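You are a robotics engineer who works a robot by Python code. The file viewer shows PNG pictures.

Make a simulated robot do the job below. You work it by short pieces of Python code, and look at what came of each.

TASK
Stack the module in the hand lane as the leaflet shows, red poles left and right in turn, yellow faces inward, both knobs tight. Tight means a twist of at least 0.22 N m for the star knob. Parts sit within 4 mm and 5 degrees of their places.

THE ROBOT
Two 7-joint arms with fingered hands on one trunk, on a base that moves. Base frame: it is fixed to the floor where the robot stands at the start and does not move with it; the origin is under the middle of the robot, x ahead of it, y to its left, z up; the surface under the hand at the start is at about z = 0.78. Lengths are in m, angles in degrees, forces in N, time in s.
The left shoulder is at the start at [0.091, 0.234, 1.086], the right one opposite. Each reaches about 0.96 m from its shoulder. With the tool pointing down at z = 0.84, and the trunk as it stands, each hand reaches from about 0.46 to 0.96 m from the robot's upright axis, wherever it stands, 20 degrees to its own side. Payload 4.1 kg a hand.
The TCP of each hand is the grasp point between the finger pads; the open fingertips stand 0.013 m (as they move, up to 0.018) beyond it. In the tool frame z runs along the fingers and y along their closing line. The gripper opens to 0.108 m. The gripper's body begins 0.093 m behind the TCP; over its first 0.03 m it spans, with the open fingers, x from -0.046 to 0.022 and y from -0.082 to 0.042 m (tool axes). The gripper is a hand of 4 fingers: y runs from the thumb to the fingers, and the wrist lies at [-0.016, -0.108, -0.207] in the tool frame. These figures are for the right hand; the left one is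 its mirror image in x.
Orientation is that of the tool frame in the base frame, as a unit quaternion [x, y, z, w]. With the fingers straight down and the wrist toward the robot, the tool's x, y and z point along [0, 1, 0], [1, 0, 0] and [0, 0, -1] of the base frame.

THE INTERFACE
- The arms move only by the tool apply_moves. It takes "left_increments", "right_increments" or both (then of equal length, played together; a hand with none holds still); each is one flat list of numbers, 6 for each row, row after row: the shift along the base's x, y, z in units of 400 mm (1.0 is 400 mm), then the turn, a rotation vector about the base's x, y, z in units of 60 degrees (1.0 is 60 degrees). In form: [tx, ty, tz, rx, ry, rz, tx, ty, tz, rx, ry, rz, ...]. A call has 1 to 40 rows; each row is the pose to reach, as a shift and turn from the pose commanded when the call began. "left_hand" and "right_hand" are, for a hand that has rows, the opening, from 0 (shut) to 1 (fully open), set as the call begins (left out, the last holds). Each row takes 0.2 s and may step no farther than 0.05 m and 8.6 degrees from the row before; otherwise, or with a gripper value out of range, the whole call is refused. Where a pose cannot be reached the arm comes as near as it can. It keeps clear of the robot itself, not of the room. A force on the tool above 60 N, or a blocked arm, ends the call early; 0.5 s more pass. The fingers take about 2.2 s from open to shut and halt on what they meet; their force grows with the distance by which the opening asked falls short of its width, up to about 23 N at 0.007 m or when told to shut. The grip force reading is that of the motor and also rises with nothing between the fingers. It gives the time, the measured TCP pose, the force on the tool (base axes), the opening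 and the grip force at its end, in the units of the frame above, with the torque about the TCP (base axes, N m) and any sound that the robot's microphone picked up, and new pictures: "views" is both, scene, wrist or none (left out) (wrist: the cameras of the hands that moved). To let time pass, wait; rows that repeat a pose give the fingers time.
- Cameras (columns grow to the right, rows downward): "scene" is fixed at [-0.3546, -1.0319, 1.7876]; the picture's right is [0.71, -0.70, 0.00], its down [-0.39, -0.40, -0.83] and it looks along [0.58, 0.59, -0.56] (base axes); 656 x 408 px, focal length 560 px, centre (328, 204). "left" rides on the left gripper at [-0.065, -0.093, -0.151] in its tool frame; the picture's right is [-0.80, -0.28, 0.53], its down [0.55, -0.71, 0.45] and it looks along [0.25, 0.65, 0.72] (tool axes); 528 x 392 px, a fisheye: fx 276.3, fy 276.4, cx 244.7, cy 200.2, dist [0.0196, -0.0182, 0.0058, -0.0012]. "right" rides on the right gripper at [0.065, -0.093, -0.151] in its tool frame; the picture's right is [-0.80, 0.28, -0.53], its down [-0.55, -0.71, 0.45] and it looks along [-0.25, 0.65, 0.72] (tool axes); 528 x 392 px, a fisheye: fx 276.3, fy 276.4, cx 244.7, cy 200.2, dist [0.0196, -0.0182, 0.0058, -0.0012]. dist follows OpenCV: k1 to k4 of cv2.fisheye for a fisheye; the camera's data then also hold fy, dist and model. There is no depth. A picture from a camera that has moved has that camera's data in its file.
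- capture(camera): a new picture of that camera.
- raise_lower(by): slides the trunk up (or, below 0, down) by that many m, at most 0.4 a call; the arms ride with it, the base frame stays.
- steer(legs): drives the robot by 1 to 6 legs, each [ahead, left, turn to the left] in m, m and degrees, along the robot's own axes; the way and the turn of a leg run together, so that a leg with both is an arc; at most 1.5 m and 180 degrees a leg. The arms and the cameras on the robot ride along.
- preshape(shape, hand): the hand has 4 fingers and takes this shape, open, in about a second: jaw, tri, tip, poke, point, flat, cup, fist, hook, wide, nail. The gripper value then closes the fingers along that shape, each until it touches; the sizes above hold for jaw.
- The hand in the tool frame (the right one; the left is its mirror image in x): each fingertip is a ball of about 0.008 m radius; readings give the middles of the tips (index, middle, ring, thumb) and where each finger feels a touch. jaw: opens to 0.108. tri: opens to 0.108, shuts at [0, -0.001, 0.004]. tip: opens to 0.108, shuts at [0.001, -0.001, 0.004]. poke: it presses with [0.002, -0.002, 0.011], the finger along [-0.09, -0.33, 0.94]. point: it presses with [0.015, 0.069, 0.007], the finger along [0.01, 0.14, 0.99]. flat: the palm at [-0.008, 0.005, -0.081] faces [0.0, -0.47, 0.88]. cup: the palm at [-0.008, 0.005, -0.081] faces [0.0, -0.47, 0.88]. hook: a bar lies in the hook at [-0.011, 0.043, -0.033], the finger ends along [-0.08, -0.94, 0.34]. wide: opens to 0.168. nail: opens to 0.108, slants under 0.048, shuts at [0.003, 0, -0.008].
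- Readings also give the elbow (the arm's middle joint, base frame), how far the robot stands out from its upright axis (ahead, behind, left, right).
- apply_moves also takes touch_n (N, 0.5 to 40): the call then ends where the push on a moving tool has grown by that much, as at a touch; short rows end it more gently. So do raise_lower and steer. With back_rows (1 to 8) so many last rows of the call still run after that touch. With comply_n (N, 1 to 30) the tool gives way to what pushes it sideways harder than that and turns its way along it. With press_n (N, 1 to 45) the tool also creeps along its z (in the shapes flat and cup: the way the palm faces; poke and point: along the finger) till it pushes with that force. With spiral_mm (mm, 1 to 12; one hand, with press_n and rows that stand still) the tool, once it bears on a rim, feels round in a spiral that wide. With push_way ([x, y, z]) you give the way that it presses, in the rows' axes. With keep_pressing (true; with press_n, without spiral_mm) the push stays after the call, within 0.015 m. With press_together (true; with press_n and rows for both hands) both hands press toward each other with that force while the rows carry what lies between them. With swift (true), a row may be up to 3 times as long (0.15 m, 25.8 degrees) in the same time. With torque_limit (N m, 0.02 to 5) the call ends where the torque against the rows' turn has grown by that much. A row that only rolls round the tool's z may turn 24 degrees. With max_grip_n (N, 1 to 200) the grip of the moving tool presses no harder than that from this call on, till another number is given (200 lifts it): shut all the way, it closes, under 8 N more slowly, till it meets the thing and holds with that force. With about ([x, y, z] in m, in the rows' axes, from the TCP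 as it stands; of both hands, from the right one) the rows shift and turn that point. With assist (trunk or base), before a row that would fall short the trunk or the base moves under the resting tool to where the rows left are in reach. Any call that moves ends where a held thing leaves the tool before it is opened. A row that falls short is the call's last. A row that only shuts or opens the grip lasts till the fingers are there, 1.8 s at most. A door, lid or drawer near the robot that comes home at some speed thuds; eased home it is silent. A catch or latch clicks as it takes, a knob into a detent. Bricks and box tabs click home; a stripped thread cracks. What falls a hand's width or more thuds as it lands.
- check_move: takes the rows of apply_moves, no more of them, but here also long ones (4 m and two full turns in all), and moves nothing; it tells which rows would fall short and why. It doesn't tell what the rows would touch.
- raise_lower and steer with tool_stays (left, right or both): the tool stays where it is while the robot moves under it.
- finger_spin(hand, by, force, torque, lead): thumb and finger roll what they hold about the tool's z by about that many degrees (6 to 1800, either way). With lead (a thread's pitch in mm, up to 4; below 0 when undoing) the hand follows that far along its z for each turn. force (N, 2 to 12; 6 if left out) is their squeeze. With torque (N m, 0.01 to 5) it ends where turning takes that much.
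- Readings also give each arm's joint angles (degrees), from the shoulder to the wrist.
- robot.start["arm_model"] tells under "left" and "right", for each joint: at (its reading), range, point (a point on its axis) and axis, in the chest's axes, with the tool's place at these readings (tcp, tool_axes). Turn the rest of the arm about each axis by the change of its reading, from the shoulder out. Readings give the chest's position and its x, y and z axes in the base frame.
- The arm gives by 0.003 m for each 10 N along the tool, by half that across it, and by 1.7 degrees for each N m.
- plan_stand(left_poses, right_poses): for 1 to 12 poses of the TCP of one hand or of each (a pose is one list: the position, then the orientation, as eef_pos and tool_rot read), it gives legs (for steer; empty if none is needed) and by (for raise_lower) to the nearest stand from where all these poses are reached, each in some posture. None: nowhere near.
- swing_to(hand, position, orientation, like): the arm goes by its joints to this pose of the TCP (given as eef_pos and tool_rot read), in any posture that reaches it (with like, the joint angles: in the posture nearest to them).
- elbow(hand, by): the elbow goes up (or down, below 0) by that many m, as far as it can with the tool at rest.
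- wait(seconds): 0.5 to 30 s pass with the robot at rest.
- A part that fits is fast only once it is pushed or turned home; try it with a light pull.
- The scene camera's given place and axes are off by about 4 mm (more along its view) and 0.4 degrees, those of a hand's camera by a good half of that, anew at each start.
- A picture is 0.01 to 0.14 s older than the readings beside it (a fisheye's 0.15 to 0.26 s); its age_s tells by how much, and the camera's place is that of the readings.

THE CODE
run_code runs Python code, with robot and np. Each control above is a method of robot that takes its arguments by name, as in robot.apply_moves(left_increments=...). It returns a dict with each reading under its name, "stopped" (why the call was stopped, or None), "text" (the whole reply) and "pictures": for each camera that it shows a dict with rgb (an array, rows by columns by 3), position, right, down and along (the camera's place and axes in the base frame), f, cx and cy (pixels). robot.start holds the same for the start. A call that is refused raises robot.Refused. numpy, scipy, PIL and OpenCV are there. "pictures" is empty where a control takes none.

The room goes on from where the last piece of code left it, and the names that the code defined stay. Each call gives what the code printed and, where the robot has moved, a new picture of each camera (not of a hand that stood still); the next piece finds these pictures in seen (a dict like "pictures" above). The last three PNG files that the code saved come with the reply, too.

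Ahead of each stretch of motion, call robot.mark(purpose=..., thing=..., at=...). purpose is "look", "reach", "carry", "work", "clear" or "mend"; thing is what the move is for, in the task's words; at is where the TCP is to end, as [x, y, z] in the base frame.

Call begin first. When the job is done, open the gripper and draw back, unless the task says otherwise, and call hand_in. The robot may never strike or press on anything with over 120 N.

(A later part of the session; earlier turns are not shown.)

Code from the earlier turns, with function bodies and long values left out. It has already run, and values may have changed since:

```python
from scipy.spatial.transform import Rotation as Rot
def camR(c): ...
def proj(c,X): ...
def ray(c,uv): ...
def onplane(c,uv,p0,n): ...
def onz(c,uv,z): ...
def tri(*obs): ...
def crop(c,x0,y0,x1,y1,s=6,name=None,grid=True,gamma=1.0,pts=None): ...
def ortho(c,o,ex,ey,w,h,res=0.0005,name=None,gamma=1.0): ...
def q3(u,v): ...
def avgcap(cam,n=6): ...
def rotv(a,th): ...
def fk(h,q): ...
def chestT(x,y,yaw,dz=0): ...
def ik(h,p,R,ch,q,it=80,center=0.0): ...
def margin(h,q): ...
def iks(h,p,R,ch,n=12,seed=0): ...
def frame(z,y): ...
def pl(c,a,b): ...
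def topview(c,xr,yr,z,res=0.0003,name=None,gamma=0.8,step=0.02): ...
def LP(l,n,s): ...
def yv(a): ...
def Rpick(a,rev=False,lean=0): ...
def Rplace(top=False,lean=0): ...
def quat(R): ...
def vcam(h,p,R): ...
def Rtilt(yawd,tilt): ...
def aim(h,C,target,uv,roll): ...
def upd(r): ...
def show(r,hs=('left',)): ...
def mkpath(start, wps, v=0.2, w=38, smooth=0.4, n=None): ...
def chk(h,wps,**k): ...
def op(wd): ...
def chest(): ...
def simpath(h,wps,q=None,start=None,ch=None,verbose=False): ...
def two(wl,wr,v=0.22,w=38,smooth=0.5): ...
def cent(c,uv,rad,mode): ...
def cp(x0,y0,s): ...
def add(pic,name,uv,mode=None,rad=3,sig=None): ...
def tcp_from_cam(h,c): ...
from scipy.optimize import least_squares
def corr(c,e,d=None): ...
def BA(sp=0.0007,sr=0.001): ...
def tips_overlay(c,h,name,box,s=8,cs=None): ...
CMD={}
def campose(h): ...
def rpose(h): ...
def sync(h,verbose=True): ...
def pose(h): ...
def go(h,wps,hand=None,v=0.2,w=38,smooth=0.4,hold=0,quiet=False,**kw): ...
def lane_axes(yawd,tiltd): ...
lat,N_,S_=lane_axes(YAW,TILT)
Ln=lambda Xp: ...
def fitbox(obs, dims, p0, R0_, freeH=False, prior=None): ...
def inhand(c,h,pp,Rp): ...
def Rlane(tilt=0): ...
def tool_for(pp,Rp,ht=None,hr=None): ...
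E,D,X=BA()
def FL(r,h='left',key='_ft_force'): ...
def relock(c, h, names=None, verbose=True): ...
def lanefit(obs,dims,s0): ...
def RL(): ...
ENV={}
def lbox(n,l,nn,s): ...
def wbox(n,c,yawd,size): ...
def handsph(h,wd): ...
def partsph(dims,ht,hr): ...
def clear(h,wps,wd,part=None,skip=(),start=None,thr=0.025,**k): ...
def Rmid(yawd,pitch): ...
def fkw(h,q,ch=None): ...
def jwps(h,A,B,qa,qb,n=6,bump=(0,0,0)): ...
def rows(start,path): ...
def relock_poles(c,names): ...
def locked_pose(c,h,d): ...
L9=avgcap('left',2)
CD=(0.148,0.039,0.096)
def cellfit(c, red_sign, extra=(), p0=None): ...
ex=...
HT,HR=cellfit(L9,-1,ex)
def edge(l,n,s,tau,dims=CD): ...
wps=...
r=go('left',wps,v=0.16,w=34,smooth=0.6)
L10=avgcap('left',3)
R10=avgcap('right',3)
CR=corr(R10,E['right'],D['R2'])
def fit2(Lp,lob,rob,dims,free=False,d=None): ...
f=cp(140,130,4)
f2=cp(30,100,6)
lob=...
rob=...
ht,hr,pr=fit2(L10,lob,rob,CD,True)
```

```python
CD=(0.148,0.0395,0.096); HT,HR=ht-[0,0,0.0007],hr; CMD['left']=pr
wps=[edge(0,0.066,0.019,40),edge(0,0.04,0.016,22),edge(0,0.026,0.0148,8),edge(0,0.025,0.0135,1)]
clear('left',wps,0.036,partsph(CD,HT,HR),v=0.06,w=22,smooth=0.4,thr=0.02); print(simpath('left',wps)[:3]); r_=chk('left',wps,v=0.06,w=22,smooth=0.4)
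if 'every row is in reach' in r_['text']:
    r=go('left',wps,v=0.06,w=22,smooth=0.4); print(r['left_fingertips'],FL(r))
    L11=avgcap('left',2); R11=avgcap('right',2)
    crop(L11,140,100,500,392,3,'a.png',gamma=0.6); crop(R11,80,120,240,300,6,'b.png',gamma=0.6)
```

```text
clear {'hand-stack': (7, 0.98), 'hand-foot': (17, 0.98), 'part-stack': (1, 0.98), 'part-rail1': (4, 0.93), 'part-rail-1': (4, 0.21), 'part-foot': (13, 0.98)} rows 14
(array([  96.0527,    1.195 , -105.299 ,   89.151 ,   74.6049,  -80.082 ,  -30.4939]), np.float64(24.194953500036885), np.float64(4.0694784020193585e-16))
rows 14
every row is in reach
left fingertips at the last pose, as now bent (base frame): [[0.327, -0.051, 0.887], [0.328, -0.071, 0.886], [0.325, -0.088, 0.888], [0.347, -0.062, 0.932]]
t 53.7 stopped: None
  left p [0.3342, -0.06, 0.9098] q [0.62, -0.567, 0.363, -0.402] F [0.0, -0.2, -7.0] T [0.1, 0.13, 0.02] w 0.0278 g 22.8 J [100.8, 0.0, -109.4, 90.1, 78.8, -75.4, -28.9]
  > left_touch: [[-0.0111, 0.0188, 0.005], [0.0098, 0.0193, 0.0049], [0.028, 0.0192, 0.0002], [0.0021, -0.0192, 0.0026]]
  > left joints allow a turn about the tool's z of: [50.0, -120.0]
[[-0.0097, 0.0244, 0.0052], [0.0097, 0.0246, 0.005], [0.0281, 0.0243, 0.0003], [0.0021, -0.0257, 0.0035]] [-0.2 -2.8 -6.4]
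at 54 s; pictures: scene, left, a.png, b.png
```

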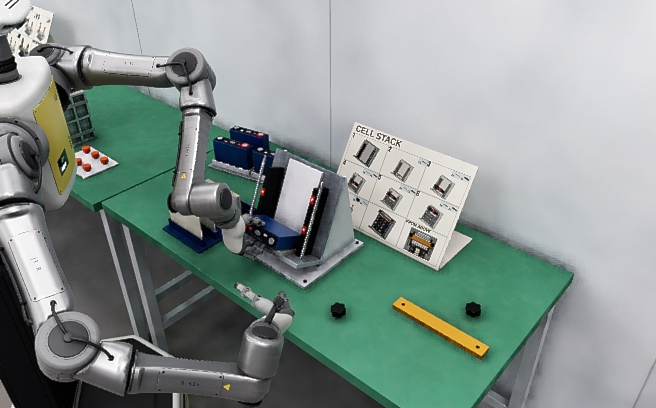

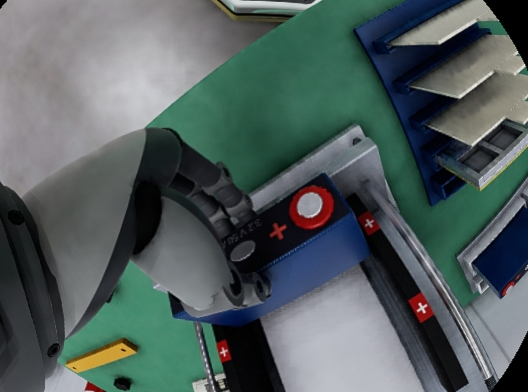

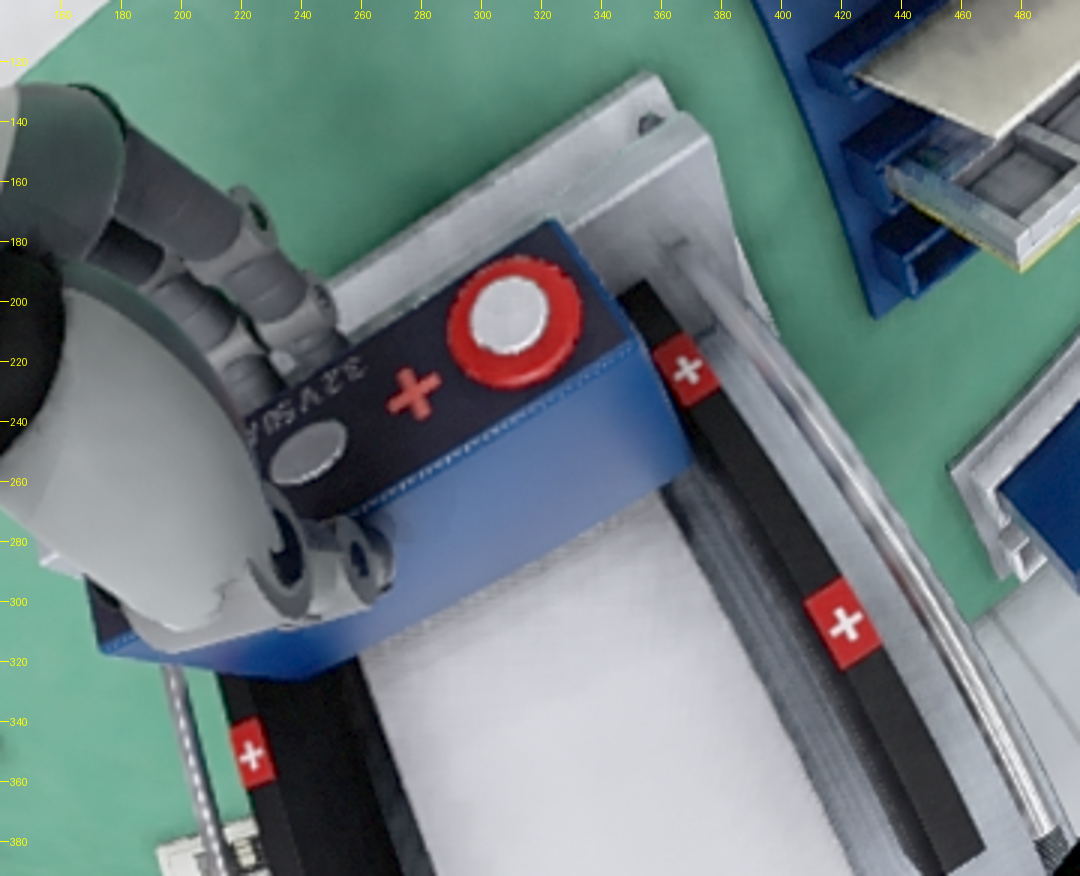

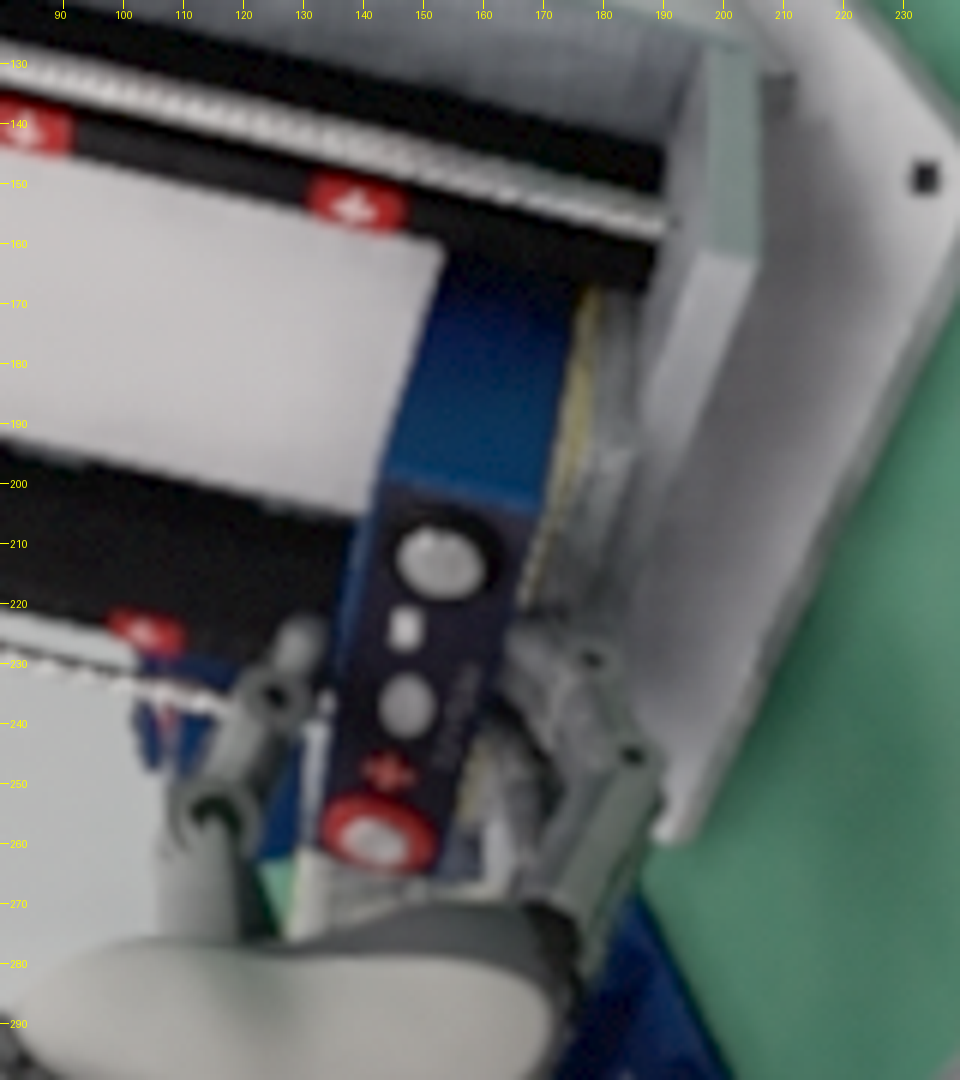

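```python
robot.mark(purpose='clear',thing='first cell',at=pose('left')[0].tolist())
r=go('left',[],hand=op(0.054),hold=3); print(r['left_fingertips'])
L12=avgcap('left',2); R12=avgcap('right',2)
crop(L12,140,100,500,392,3,'a.png',gamma=0.6); crop(R12,80,120,240,300,6,'b.png',gamma=0.6)
```

```text
t 55.4 stopped: None
  left p [0.3326, -0.059, 0.9105] q [0.621, -0.567, 0.364, -0.401] F [0.1, 0.1, 0.0] T [-0.01, 0.01, 0.02] w 0.0542 g 0.0 J [100.8, 0.0, -109.4, 90.0, 78.6, -75.3, -28.9]
  > left_mean force: [0.27, 0.02, -2.17]
  > right_mean force: [0.11, 0.03, 0.05]
  > left joints allow a turn about the tool's z of: [50.0, -120.0]
[[-0.009, 0.0344, 0.0056], [0.0089, 0.0341, 0.0039], [0.0286, 0.035, -0.0004], [0.0038, -0.034, 0.0028]]
at 55 s; pictures: scene, left, a.png, b.png
```

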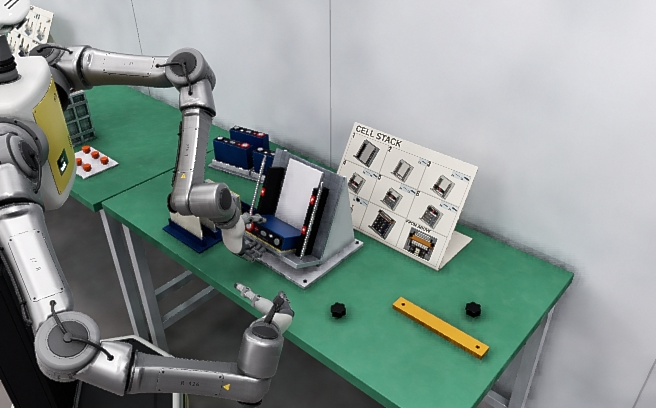

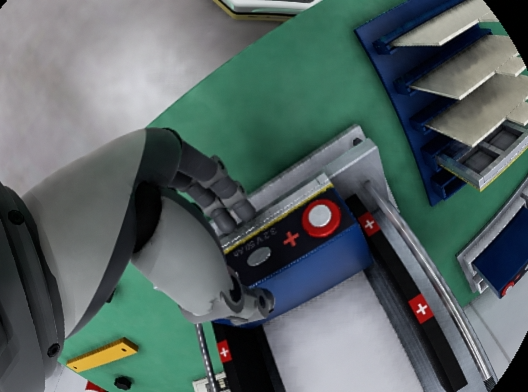

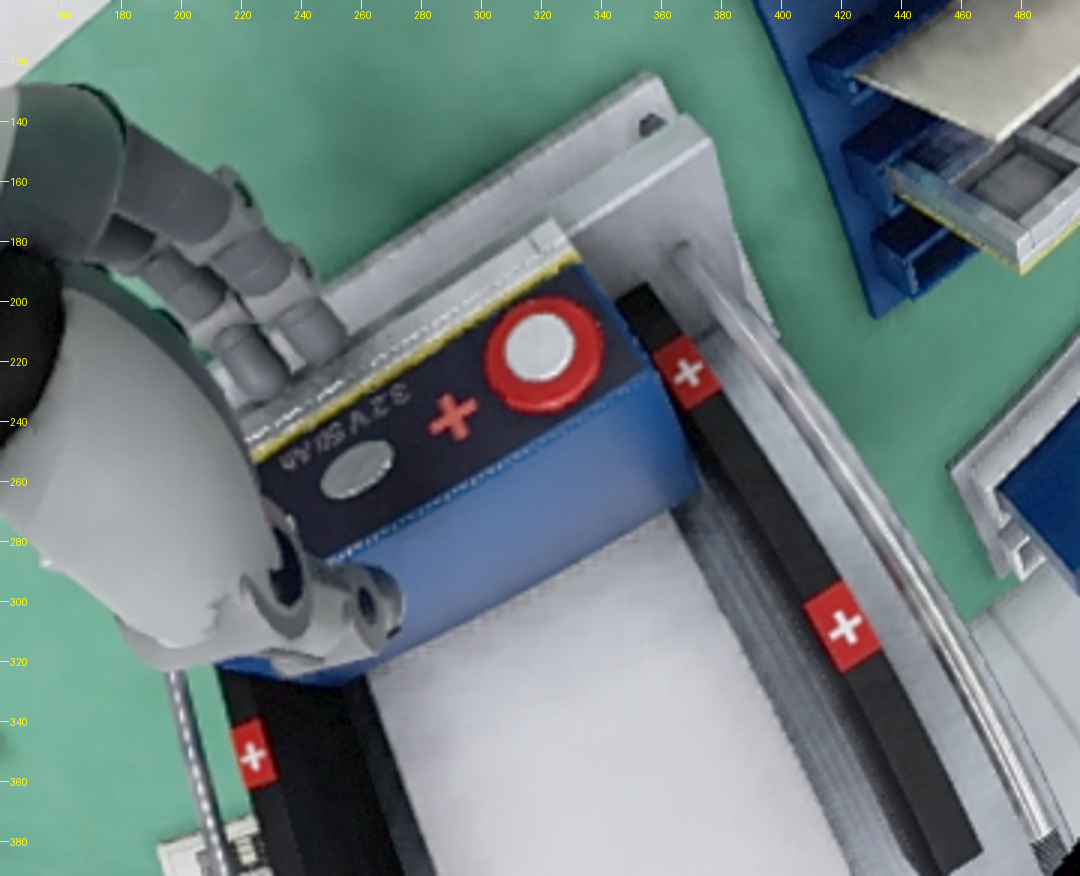

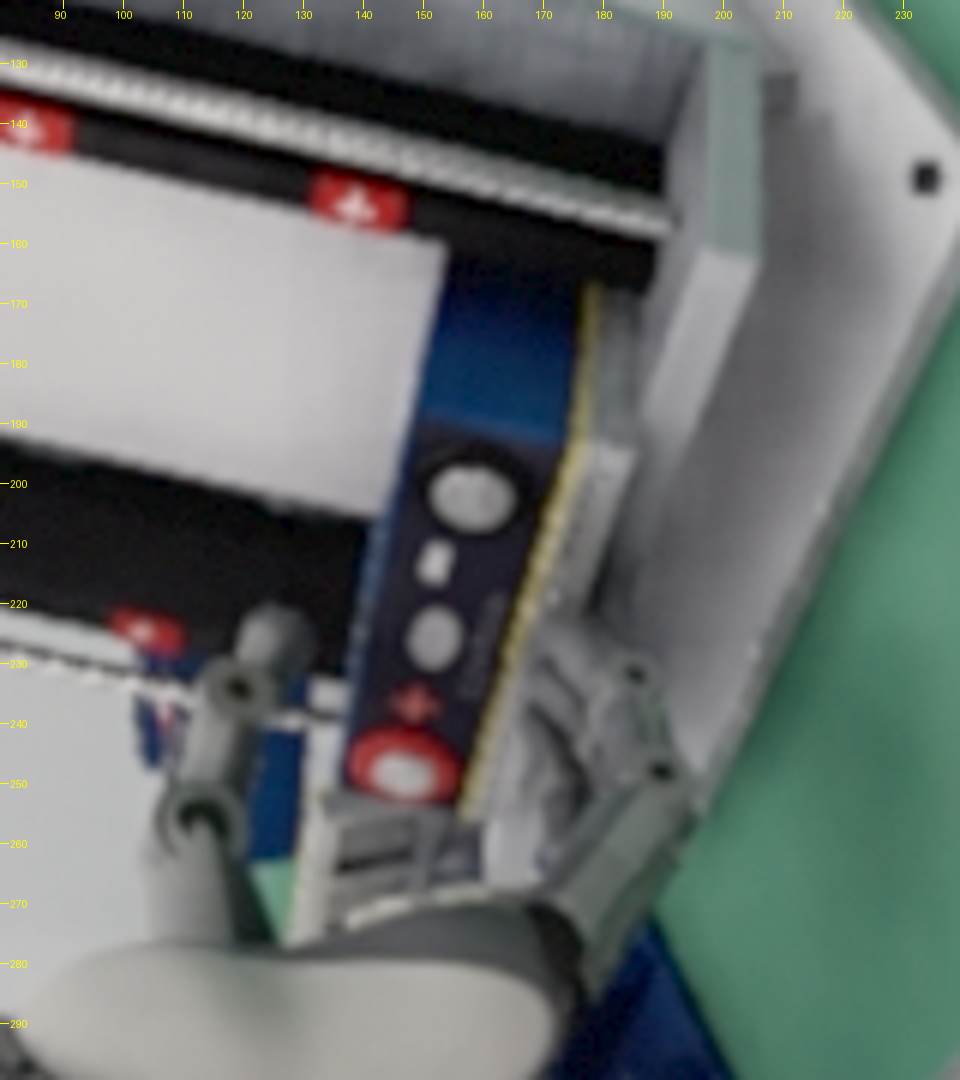

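```python
cl=relock(L12,'left'); f=cp(140,100,3); f2=cp(80,120,6)
for nm,a_,b_ in (('vent',f(358,469),f2(434,638)),('pole',f(539,347),f2(403,773))):
    Xp,e=tri((cl,a_),(CR,b_)); print(nm,(Ln(Xp)*1000).round(1),e)
lbox('stack',(-0.074,0.074),(0,0.098),(0,0.0525))
t3=np.array([0.2726,0.2162,0.908]); Rg=Rpick(4.5,True)
p,R=pose('left')
wps=[(p+0.035*N_+0.01*S_,R,0.1),(np.array([0.275,0.07,0.98]),Rmid(-175.5,36)),(t3+[0,0,0.06],Rg),(t3+[0,0,0.022],Rg,0.08)]
clear('left',wps,0.04,v=0.2,w=38,smooth=0.5,thr=0.04); print(simpath('left',wps)[:3]); r_=chk('left',wps,v=0.2,w=38,smooth=0.5)
if 'every row is in reach' in r_['text']:
    robot.mark(purpose='reach',thing='first separator',at=(t3-[0,0,0.007]).tolist())
    r=go('left',wps,hand=op(0.02),v=0.2,w=38,smooth=0.5); sync('left')
    L13=avgcap('left',3); c=corr(L13,E['left'])
    topview(c,(0.23,0.39),(0.16,0.32),0.908,res=0.00015,name='a.png',step=0.01)
```

```text
relock [('labL1', [-0.8, 0.9]), ('labL2', [-0.5, 0.6]), ('labR1', [-0.3, 1.1]), ('hFL', [-2.1, -0.5])] [ 0.1  0.9 -0.7  2.8 -1.4 -2.6]
vent [ 1.  96.9 31.6] [[-0.1, -0.5], [-0.2, -0.2]]
pole [ 54.8 100.3  31.4] [[-0.1, -0.3], [-0.1, -0.1]]
clear {'hand-foot': (16, 0.0), 'hand-stack': (6, 0.0), 'hand-tab2': (18, 0.98), 'hand-tab3': (24, 0.98), 'hand-sep2': (37, 0.98)} rows 16
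(array([ 71.0377,  55.9476, -81.1794, 132.6828, 109.5173, -59.7286, -63.5869]), np.float64(9.610285585103526), np.float64(6.830035499682781e-16))
rows 16
every row is in reach
left fingertips at the last pose, as now bent (base frame): [[0.236, 0.223, 0.927], [0.238, 0.205, 0.928], [0.238, 0.186, 0.932], [0.306, 0.215, 0.929]]
t 59.7 stopped: None
  left p [0.2714, 0.2158, 0.9329] q [0.731, -0.682, 0.003, -0.001] F [1.0, 0.1, 0.1] T [0.0, 0.01, 0.0] w 0.0206 g 0.0 J [79.7, 56.0, -89.8, 133.8, 112.4, -53.0, -65.0]
  > left joints allow a turn about the tool's z of: [140.0, -30.0]
sync left cam [0.2725 0.2171 0.9327] read-cam [-1.1 -1.3  0.2] [-0.1  -0.13 -0.17] cam-cmd [-0.1  0.9  2.7] [-0.05 -0.2  -0.36]
at 60 s; pictures: scene, left, a.png
```

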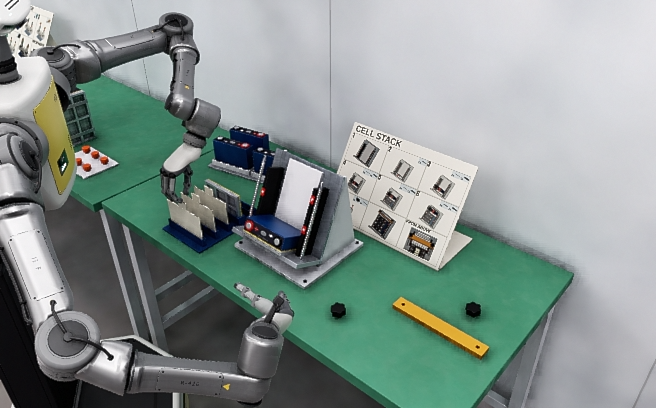

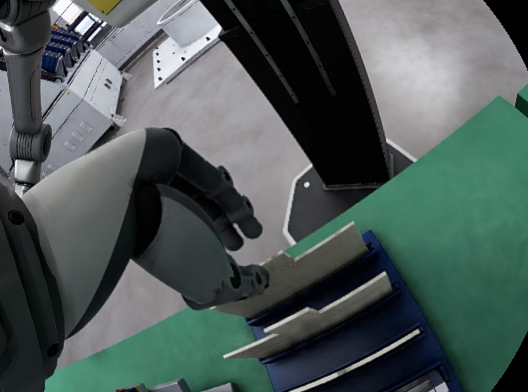

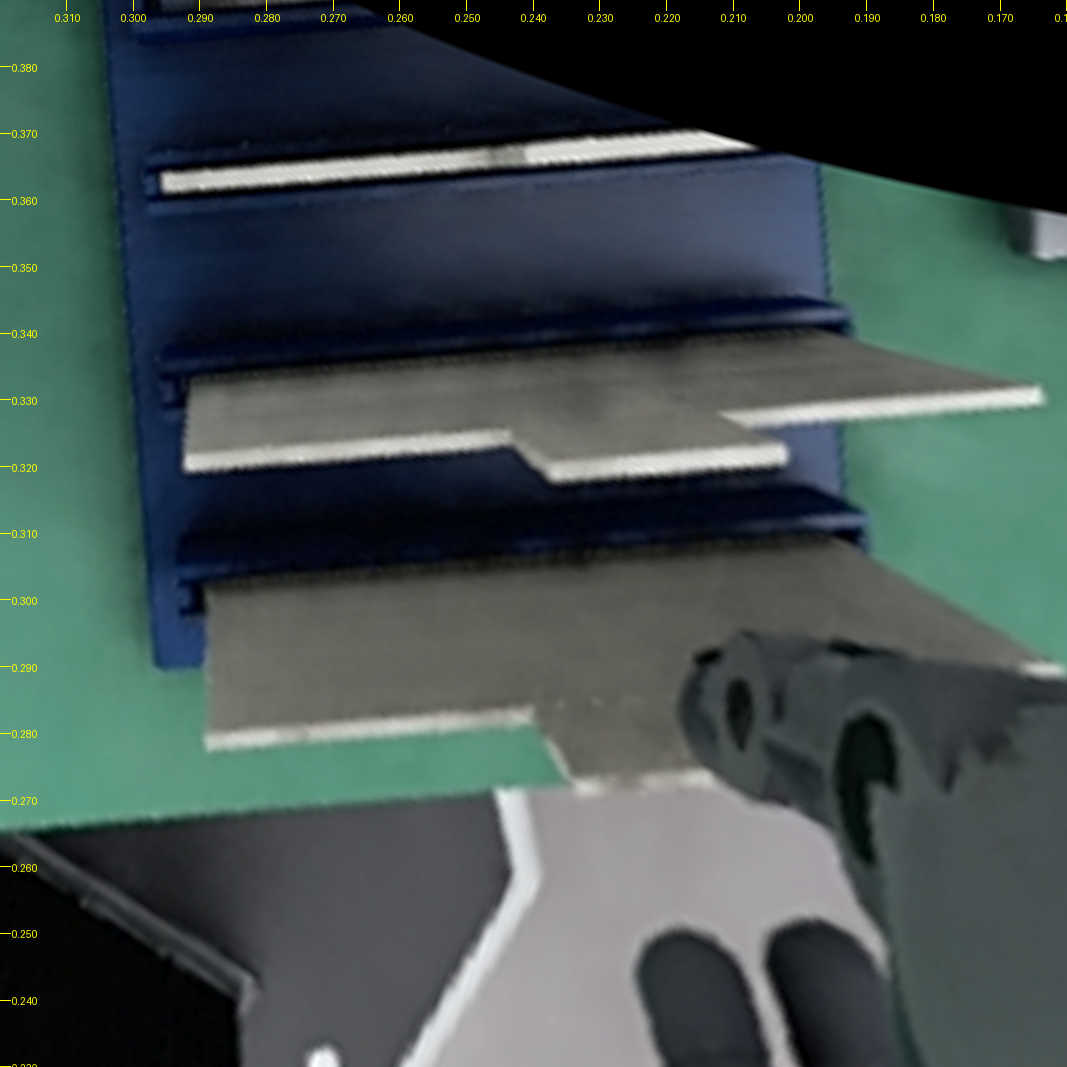

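```python
g=np.array([0.2738,0.2157,0.9015])
r=go('left',[(g,Rg)],v=0.05,smooth=0.3,quiet=True)
r=go('left',[],hand=0,hold=2); print(r['left_fingertips'])
if r['left_grip_force']>5:
    robot.mark(purpose='carry',thing='first separator',at=LP(0,0.113,0.054).tolist())
    r=go('left',[(g+[0,0,0.035],Rg,0.06),(g+[0,0,0.125],Rg,0.15)]); print(r['left_fingertips']); sync('left')
    L14=avgcap('left',2); R14=avgcap('right',2)
    crop(L14,140,130,420,380,4,'a.png',gamma=0.6); crop(R14,40,240,180,360,8,'b.png',gamma=0.7)
```

```text
t 62.9 stopped: None
  left p [0.2718, 0.2156, 0.902] q [0.734, -0.679, 0.0, 0.004] F [0.0, -0.5, -0.1] T [0.01, 0.0, -0.04] w 0.0002 g 23.0 J [76.2, 54.2, -91.6, 131.5, 108.8, -51.7, -66.1]
  > left_mean force: [-0.37, -0.03, 0.09]
  > left_touch: [[-0.0052, 0.0023, 0.0037], [0.01, 0.0015, 0.004], -, [-0.001, -0.002, 0.0028]]
  > right_mean force: [0.07, -0.16, -0.05]
  > left joints allow a turn about the tool's z of: [150.0, -50.0]
[[-0.0047, 0.0055, 0.0038], [0.0104, 0.006, 0.0038], [0.0282, 0.0012, -0.0005], [-0.0011, -0.0074, 0.003]]
t 65.0 stopped: None
  left p [0.2716, 0.2137, 1.0272] q [0.734, -0.679, 0.001, 0.004] F [-0.4, -0.2, -0.7] T [0.0, 0.02, 0.02] w 0.0002 g 23.3 J [85.8, 60.5, -80.3, 135.8, 125.0, -58.7, -63.6]
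  > left_touch: [[-0.0059, 0.0028, 0.0037], [0.01, -0.0006, 0.0044], -, [-0.0011, -0.0023, 0.0028]]
  > left joints allow a turn about the tool's z of: [130.0, -20.0]
[[-0.0047, 0.0055, 0.0038], [0.0104, 0.0057, 0.0048], [0.0282, 0.0012, -0.0005], [-0.0009, -0.0077, 0.0016]]
sync left cam [0.273  0.2157 1.0268] read-cam [-1.4 -2.   0.4] [-0.13 -0.05 -0.1 ] cam-cmd [-0.8 -0.   0.3] [-0.28  0.28  0.06]
at 65 s; pictures: scene, left, a.png, b.png
```

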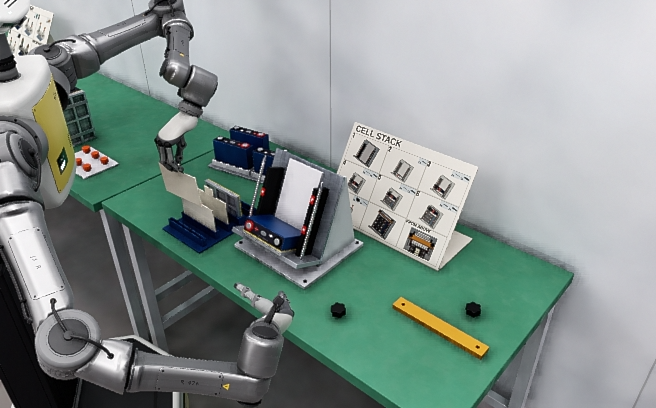

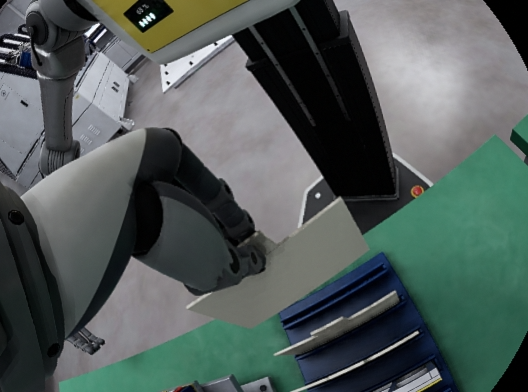

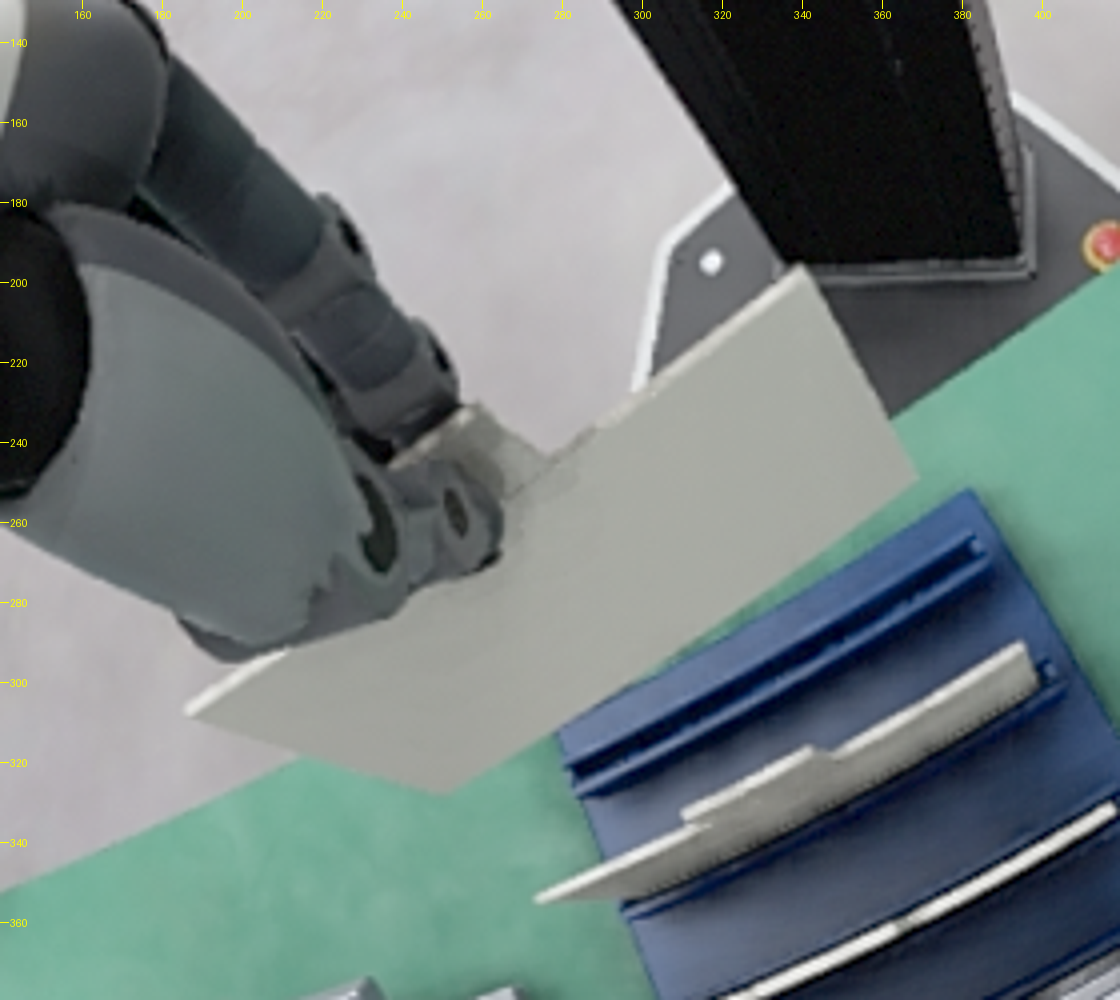

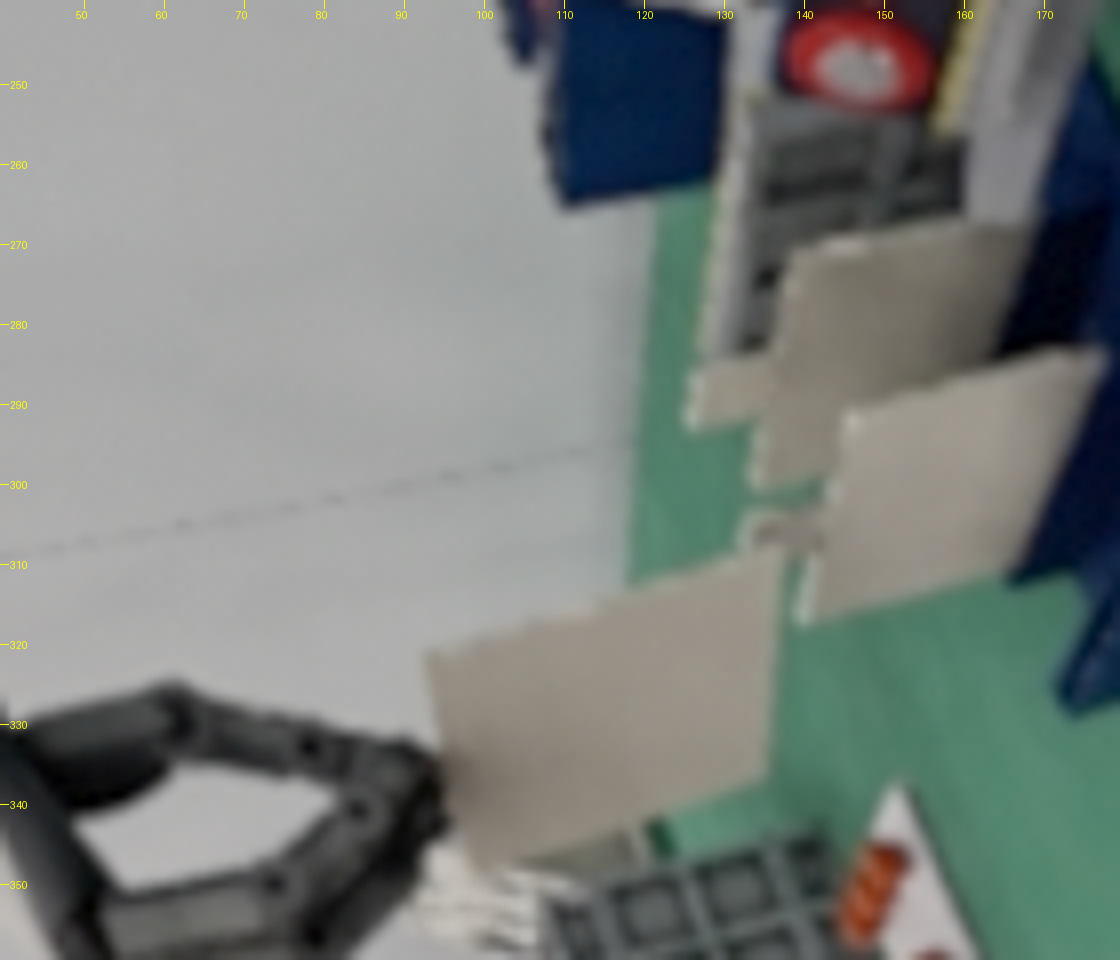

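```python
SD=(0.148,0.003,0.096)
f=cp(140,130,4); f2=cp(40,240,8)
lob=[((-1,0,0),f(802,265)),((-1,-1,1),f(918,478)),((1,-1,1),f(445,795)),((1,0,0),f(187,713)),((-18/74,0,-23/96),f(474,405))]
rob=[((1,0,0),f2(425,652)),((1,0,1),f2(783,545)),((-1,0,1),f2(768,775)),((-1,0,0),f2(475,868))]
HT,HR,pr=fit2(L14,lob,rob,SD,True,d=np.zeros(6))
for k in ('sep3','tab3'): del ENV[k]
wps=[edge(0.17,0.085,0.095,30,SD),edge(0.08,0.075,0.078,15,SD),edge(0,0.068,0.068,6,SD)]
print([w_[0] for w_ in wps])
clear('left',wps,0.0,partsph(SD,HT,HR),v=0.18,w=36,smooth=0.5,thr=0.04); print(simpath('left',wps)[:3]); r_=chk('left',wps,v=0.18,w=36,smooth=0.5)
```

```text
in hand mm [ 1.6  0.6 17.4] deg [ 5.5 -0.4 -5. ] dims [149.3   1.3  98. ] res [-0.6  0.8  0.2 -0.2  0.2  0.5 -0.5  0.   1.   0.2 -0.6  1.3  0.5  0.1 -0.6  0.5 -1.1  1.9]
 lane: top [278.2 193.3 110. ] edge [278.9 146.1  24.1] x-axis [-0.996 -0.081  0.037] tau 60.8 tool-cmd [-0.  0.  0.]
[array([0.3102, 0.11  , 1.0456]), array([0.2974, 0.0187, 1.0064]), array([ 0.2954, -0.0617,  0.9801])]
clear {'part-tab2': (16, 0.22), 'part-sep2': (37, 0.17), 'part-tab1': (37, 0.39), 'part-rod1': (17, 0.81), 'part-rail1': (22, 0.92), 'part-stack': (16, 0.97), 'part-rail-1': (22, 0.97), 'part-rod-1': (31, 0.97)} rows 12
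(array([104.8636,   5.1137, -98.5282,  93.3662,  90.8227, -76.7913, -39.7275]), np.float64(9.632643275008547), np.float64(5.062379041673742e-16))
rows 12
every row is in reach
left fingertips at the last pose, as now bent (base frame): [[0.295, -0.057, 0.972], [0.295, -0.072, 0.971], [0.295, -0.091, 0.976], [0.301, -0.062, 0.984]]
at 65 s; pictures: scene
```

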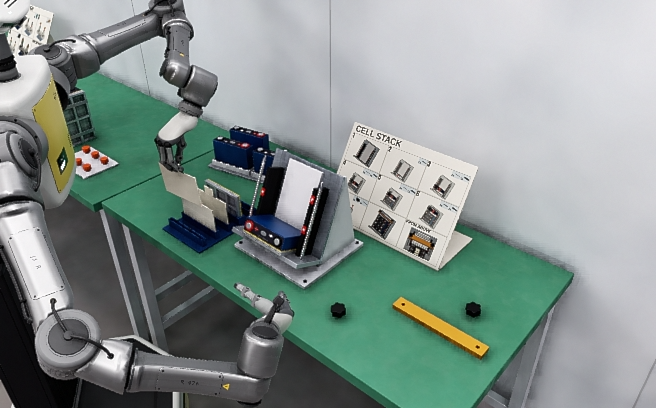

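```python
r=go('left',wps,v=0.18,w=36,smooth=0.5); sync('left')
L15=avgcap('left',3); R15=avgcap('right',3)
crop(L15,140,130,500,392,4,'a.png',gamma=0.8); crop(R15,60,120,220,300,6,'b.png',gamma=0.8)
```

```text
t 68.0 stopped: None
  left p [0.295, -0.0634, 0.978] q [-0.624, 0.631, -0.297, 0.351] F [-0.4, -0.3, -1.4] T [-0.01, 0.04, 0.01] w 0.0002 g 23.0 J [105.4, 5.0, -98.6, 94.2, 90.8, -76.8, -38.7]
  > left_touch: [[-0.0087, 0.0006, 0.0031], [0.0101, 0.0001, 0.0037], -, [-0.0016, -0.0021, 0.0025]]
  > left joints allow a turn about the tool's z of: [60.0, -150.0]
sync left cam [ 0.2952 -0.0628  0.9769] read-cam [-0.2 -0.6  1.1] [ 0.07 -0.1  -0.  ] cam-cmd [-0.2 -1.1 -3.2] [ 0.07 -0.16  0.08]
at 68 s; pictures: scene, left, a.png, b.png
```

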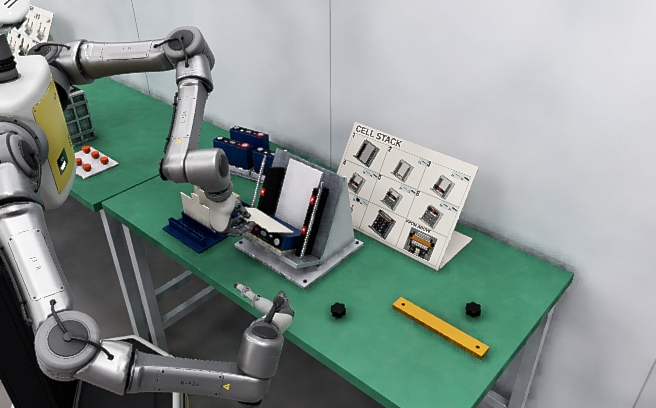

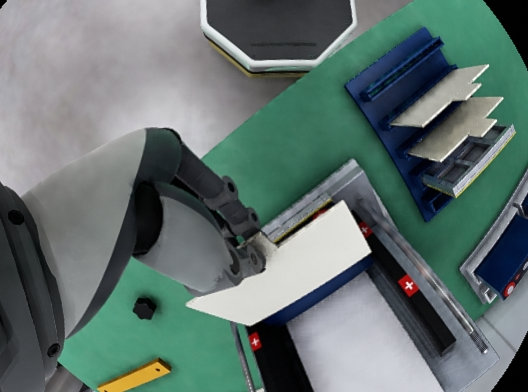

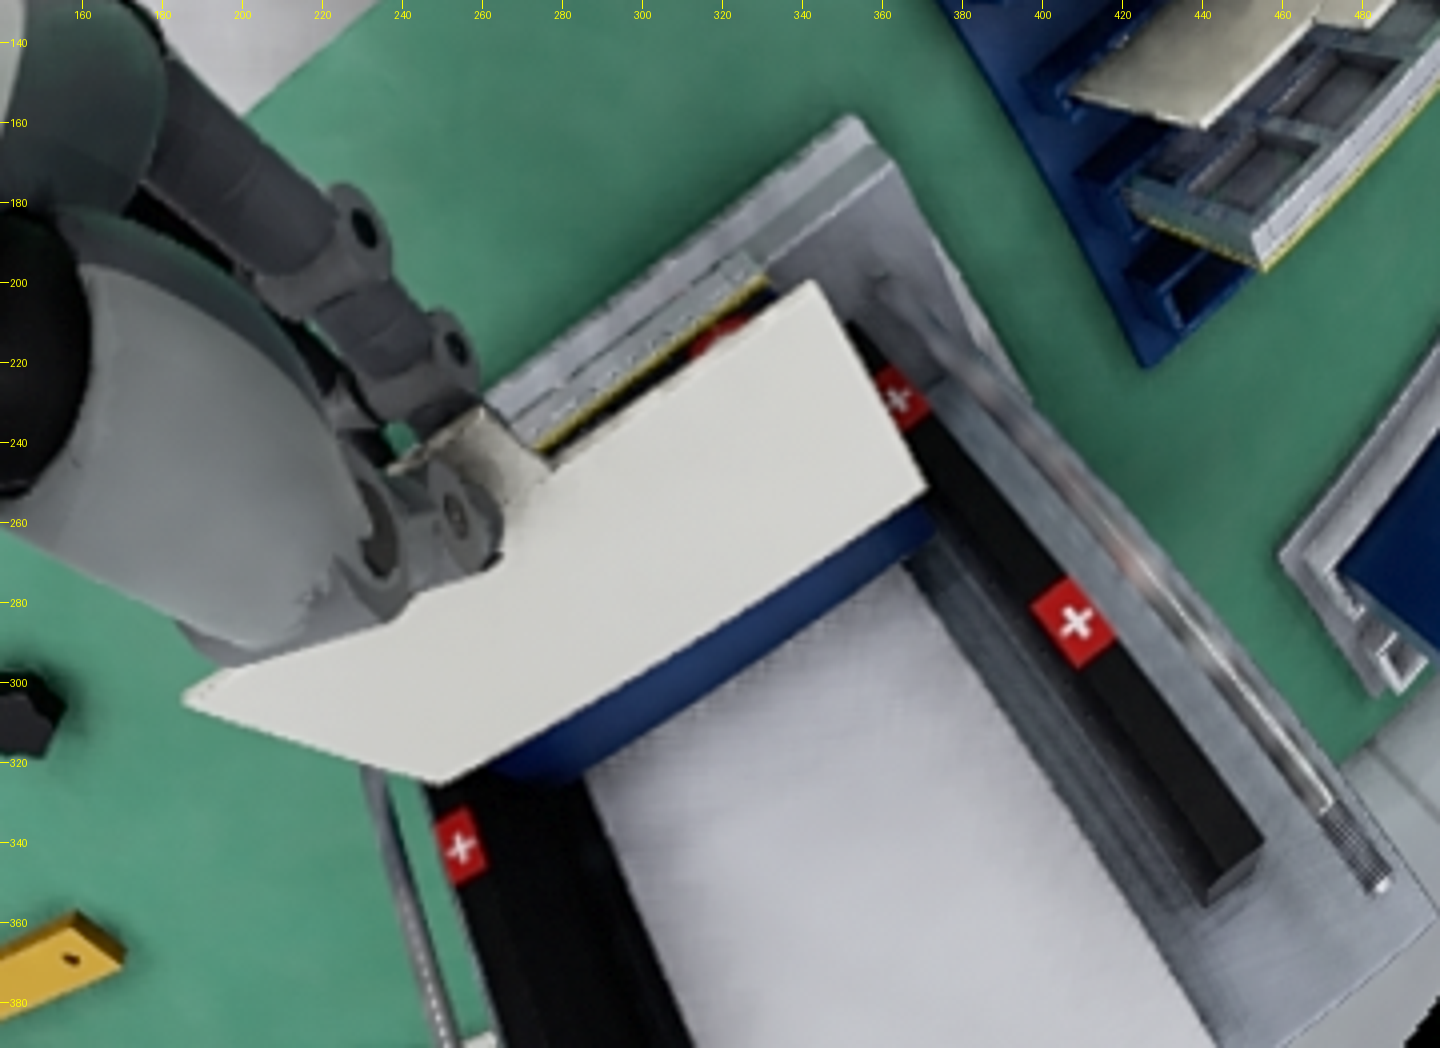

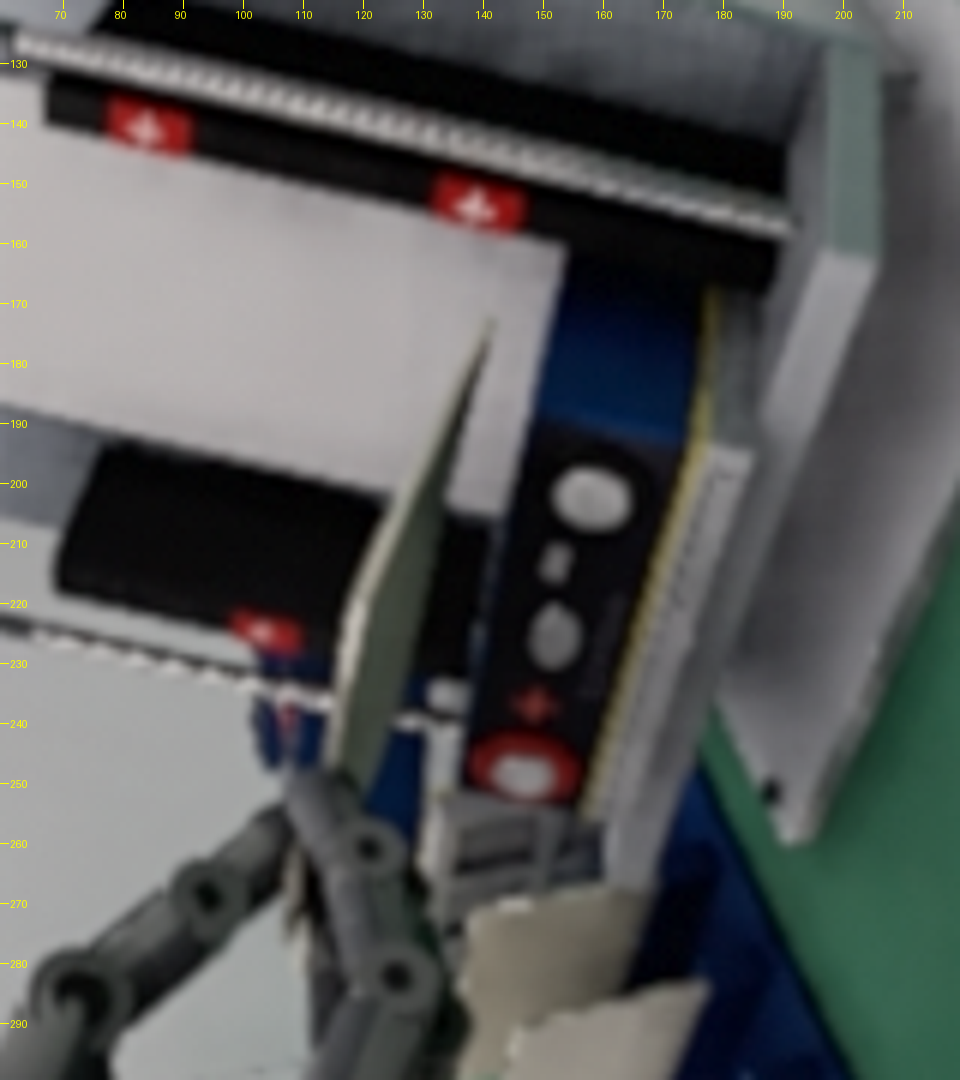

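```python
LABS=dict(labL1=6,labL2=7,labR1=4,labR2=4)
SD=(0.148,0.003,0.097)
f=cp(140,130,4); f2=cp(60,120,6)
lob=[((-1,0.5,0),f(811,279)),((-1,-1,1),f(927,488)),((1,-1,1),f(441,784)),((1,-1,0),f(182,703)),((-18/74,0,-23/96),f(481,407))]
rob=[((1,0,1),f2(492,318)),((1,0,0),f2(352,612))]
HT,HR,pr=fit2(L15,lob,rob,SD,False); CMD['left']=pr
wps=[edge(0,0.055,0.061,4,SD),edge(0,0.02,0.057,2,SD),edge(0,0.005,0.0535,1,SD)]
clear('left',wps,0.0,partsph(SD,HT,HR),v=0.05,w=15,smooth=0.3,thr=0.02)
```

```text
relock [('labL2', [-1.7, -0.4]), ('labR1', [-0.9, -0.5])] [ 0.3  0.9  1.   0.5 -0.6  0.2]
in hand mm [ 0.3 -0.8 14.3] deg [ 4.5 -0.4 -1.9] dims [148.   3.  97.] res [ 0.4 -0.5  0.3 -0.4 -0.6 -0.4 -0.5 -0.2  0.1  0.4 -0.9 -0.6  0.4 -0.7]
 lane: top [  1.1 164.9  79.8] edge [ 1.2 68.8 67. ] x-axis [-0.998  0.006 -0.056] tau 6.7 tool-cmd [0.4 1.  1.1]
clear {'hand-stack': (7, 0.96), 'part-stack': (1, 0.96), 'part-rail1': (4, 0.85), 'part-rail-1': (4, 0.56), 'part-strip': (5, 0.96), 'part-back': (16, 0.96)} rows 9
at 68 s; pictures: none, as the robot has not moved
```

```python
r=go('left',wps,v=0.05,w=15,smooth=0.3); print(FL(r))
robot.mark(purpose='clear',thing='first separator',at=pose('left')[0].tolist())
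r=go('left',[],hand=op(0.022),hold=3)
L16=avgcap('left',2); R16=avgcap('right',2)
crop(L16,140,130,500,392,4,'a.png',gamma=0.8); crop(R16,60,120,220,300,6,'b.png',gamma=0.8)
```

```text
t 70.3 stopped: None
  left p [0.3416, -0.0594, 0.9302] q [0.624, -0.599, 0.338, -0.373] F [0.2, 0.3, -0.3] T [0.0, 0.03, 0.01] w 0.0002 g 23.2 J [101.8, 4.1, -106.9, 91.8, 82.1, -72.8, -35.0]
  > left_touch: [[-0.0103, 0.0009, 0.0034], [0.01, 0.0013, 0.0043], -, [-0.0013, -0.0021, 0.0037]]
  > left joints allow a turn about the tool's z of: [60.0, -130.0]
[ 0.3 -0.3 -0.2]
t 72.1 stopped: None
  left p [0.3404, -0.0605, 0.9295] q [0.624, -0.598, 0.337, -0.373] F [-0.6, 0.5, 0.7] T [0.0, -0.02, -0.01] w 0.021 g 0.2 J [101.7, 3.9, -106.9, 91.6, 82.2, -72.9, -35.1]
  > left_mean force: [0.14, 0.26, -0.19]
  > right_mean force: [0.12, -0.13, -0.08]
  > left joints allow a turn about the tool's z of: [60.0, -130.0]
at 72 s; pictures: scene, left, a.png, b.png
```

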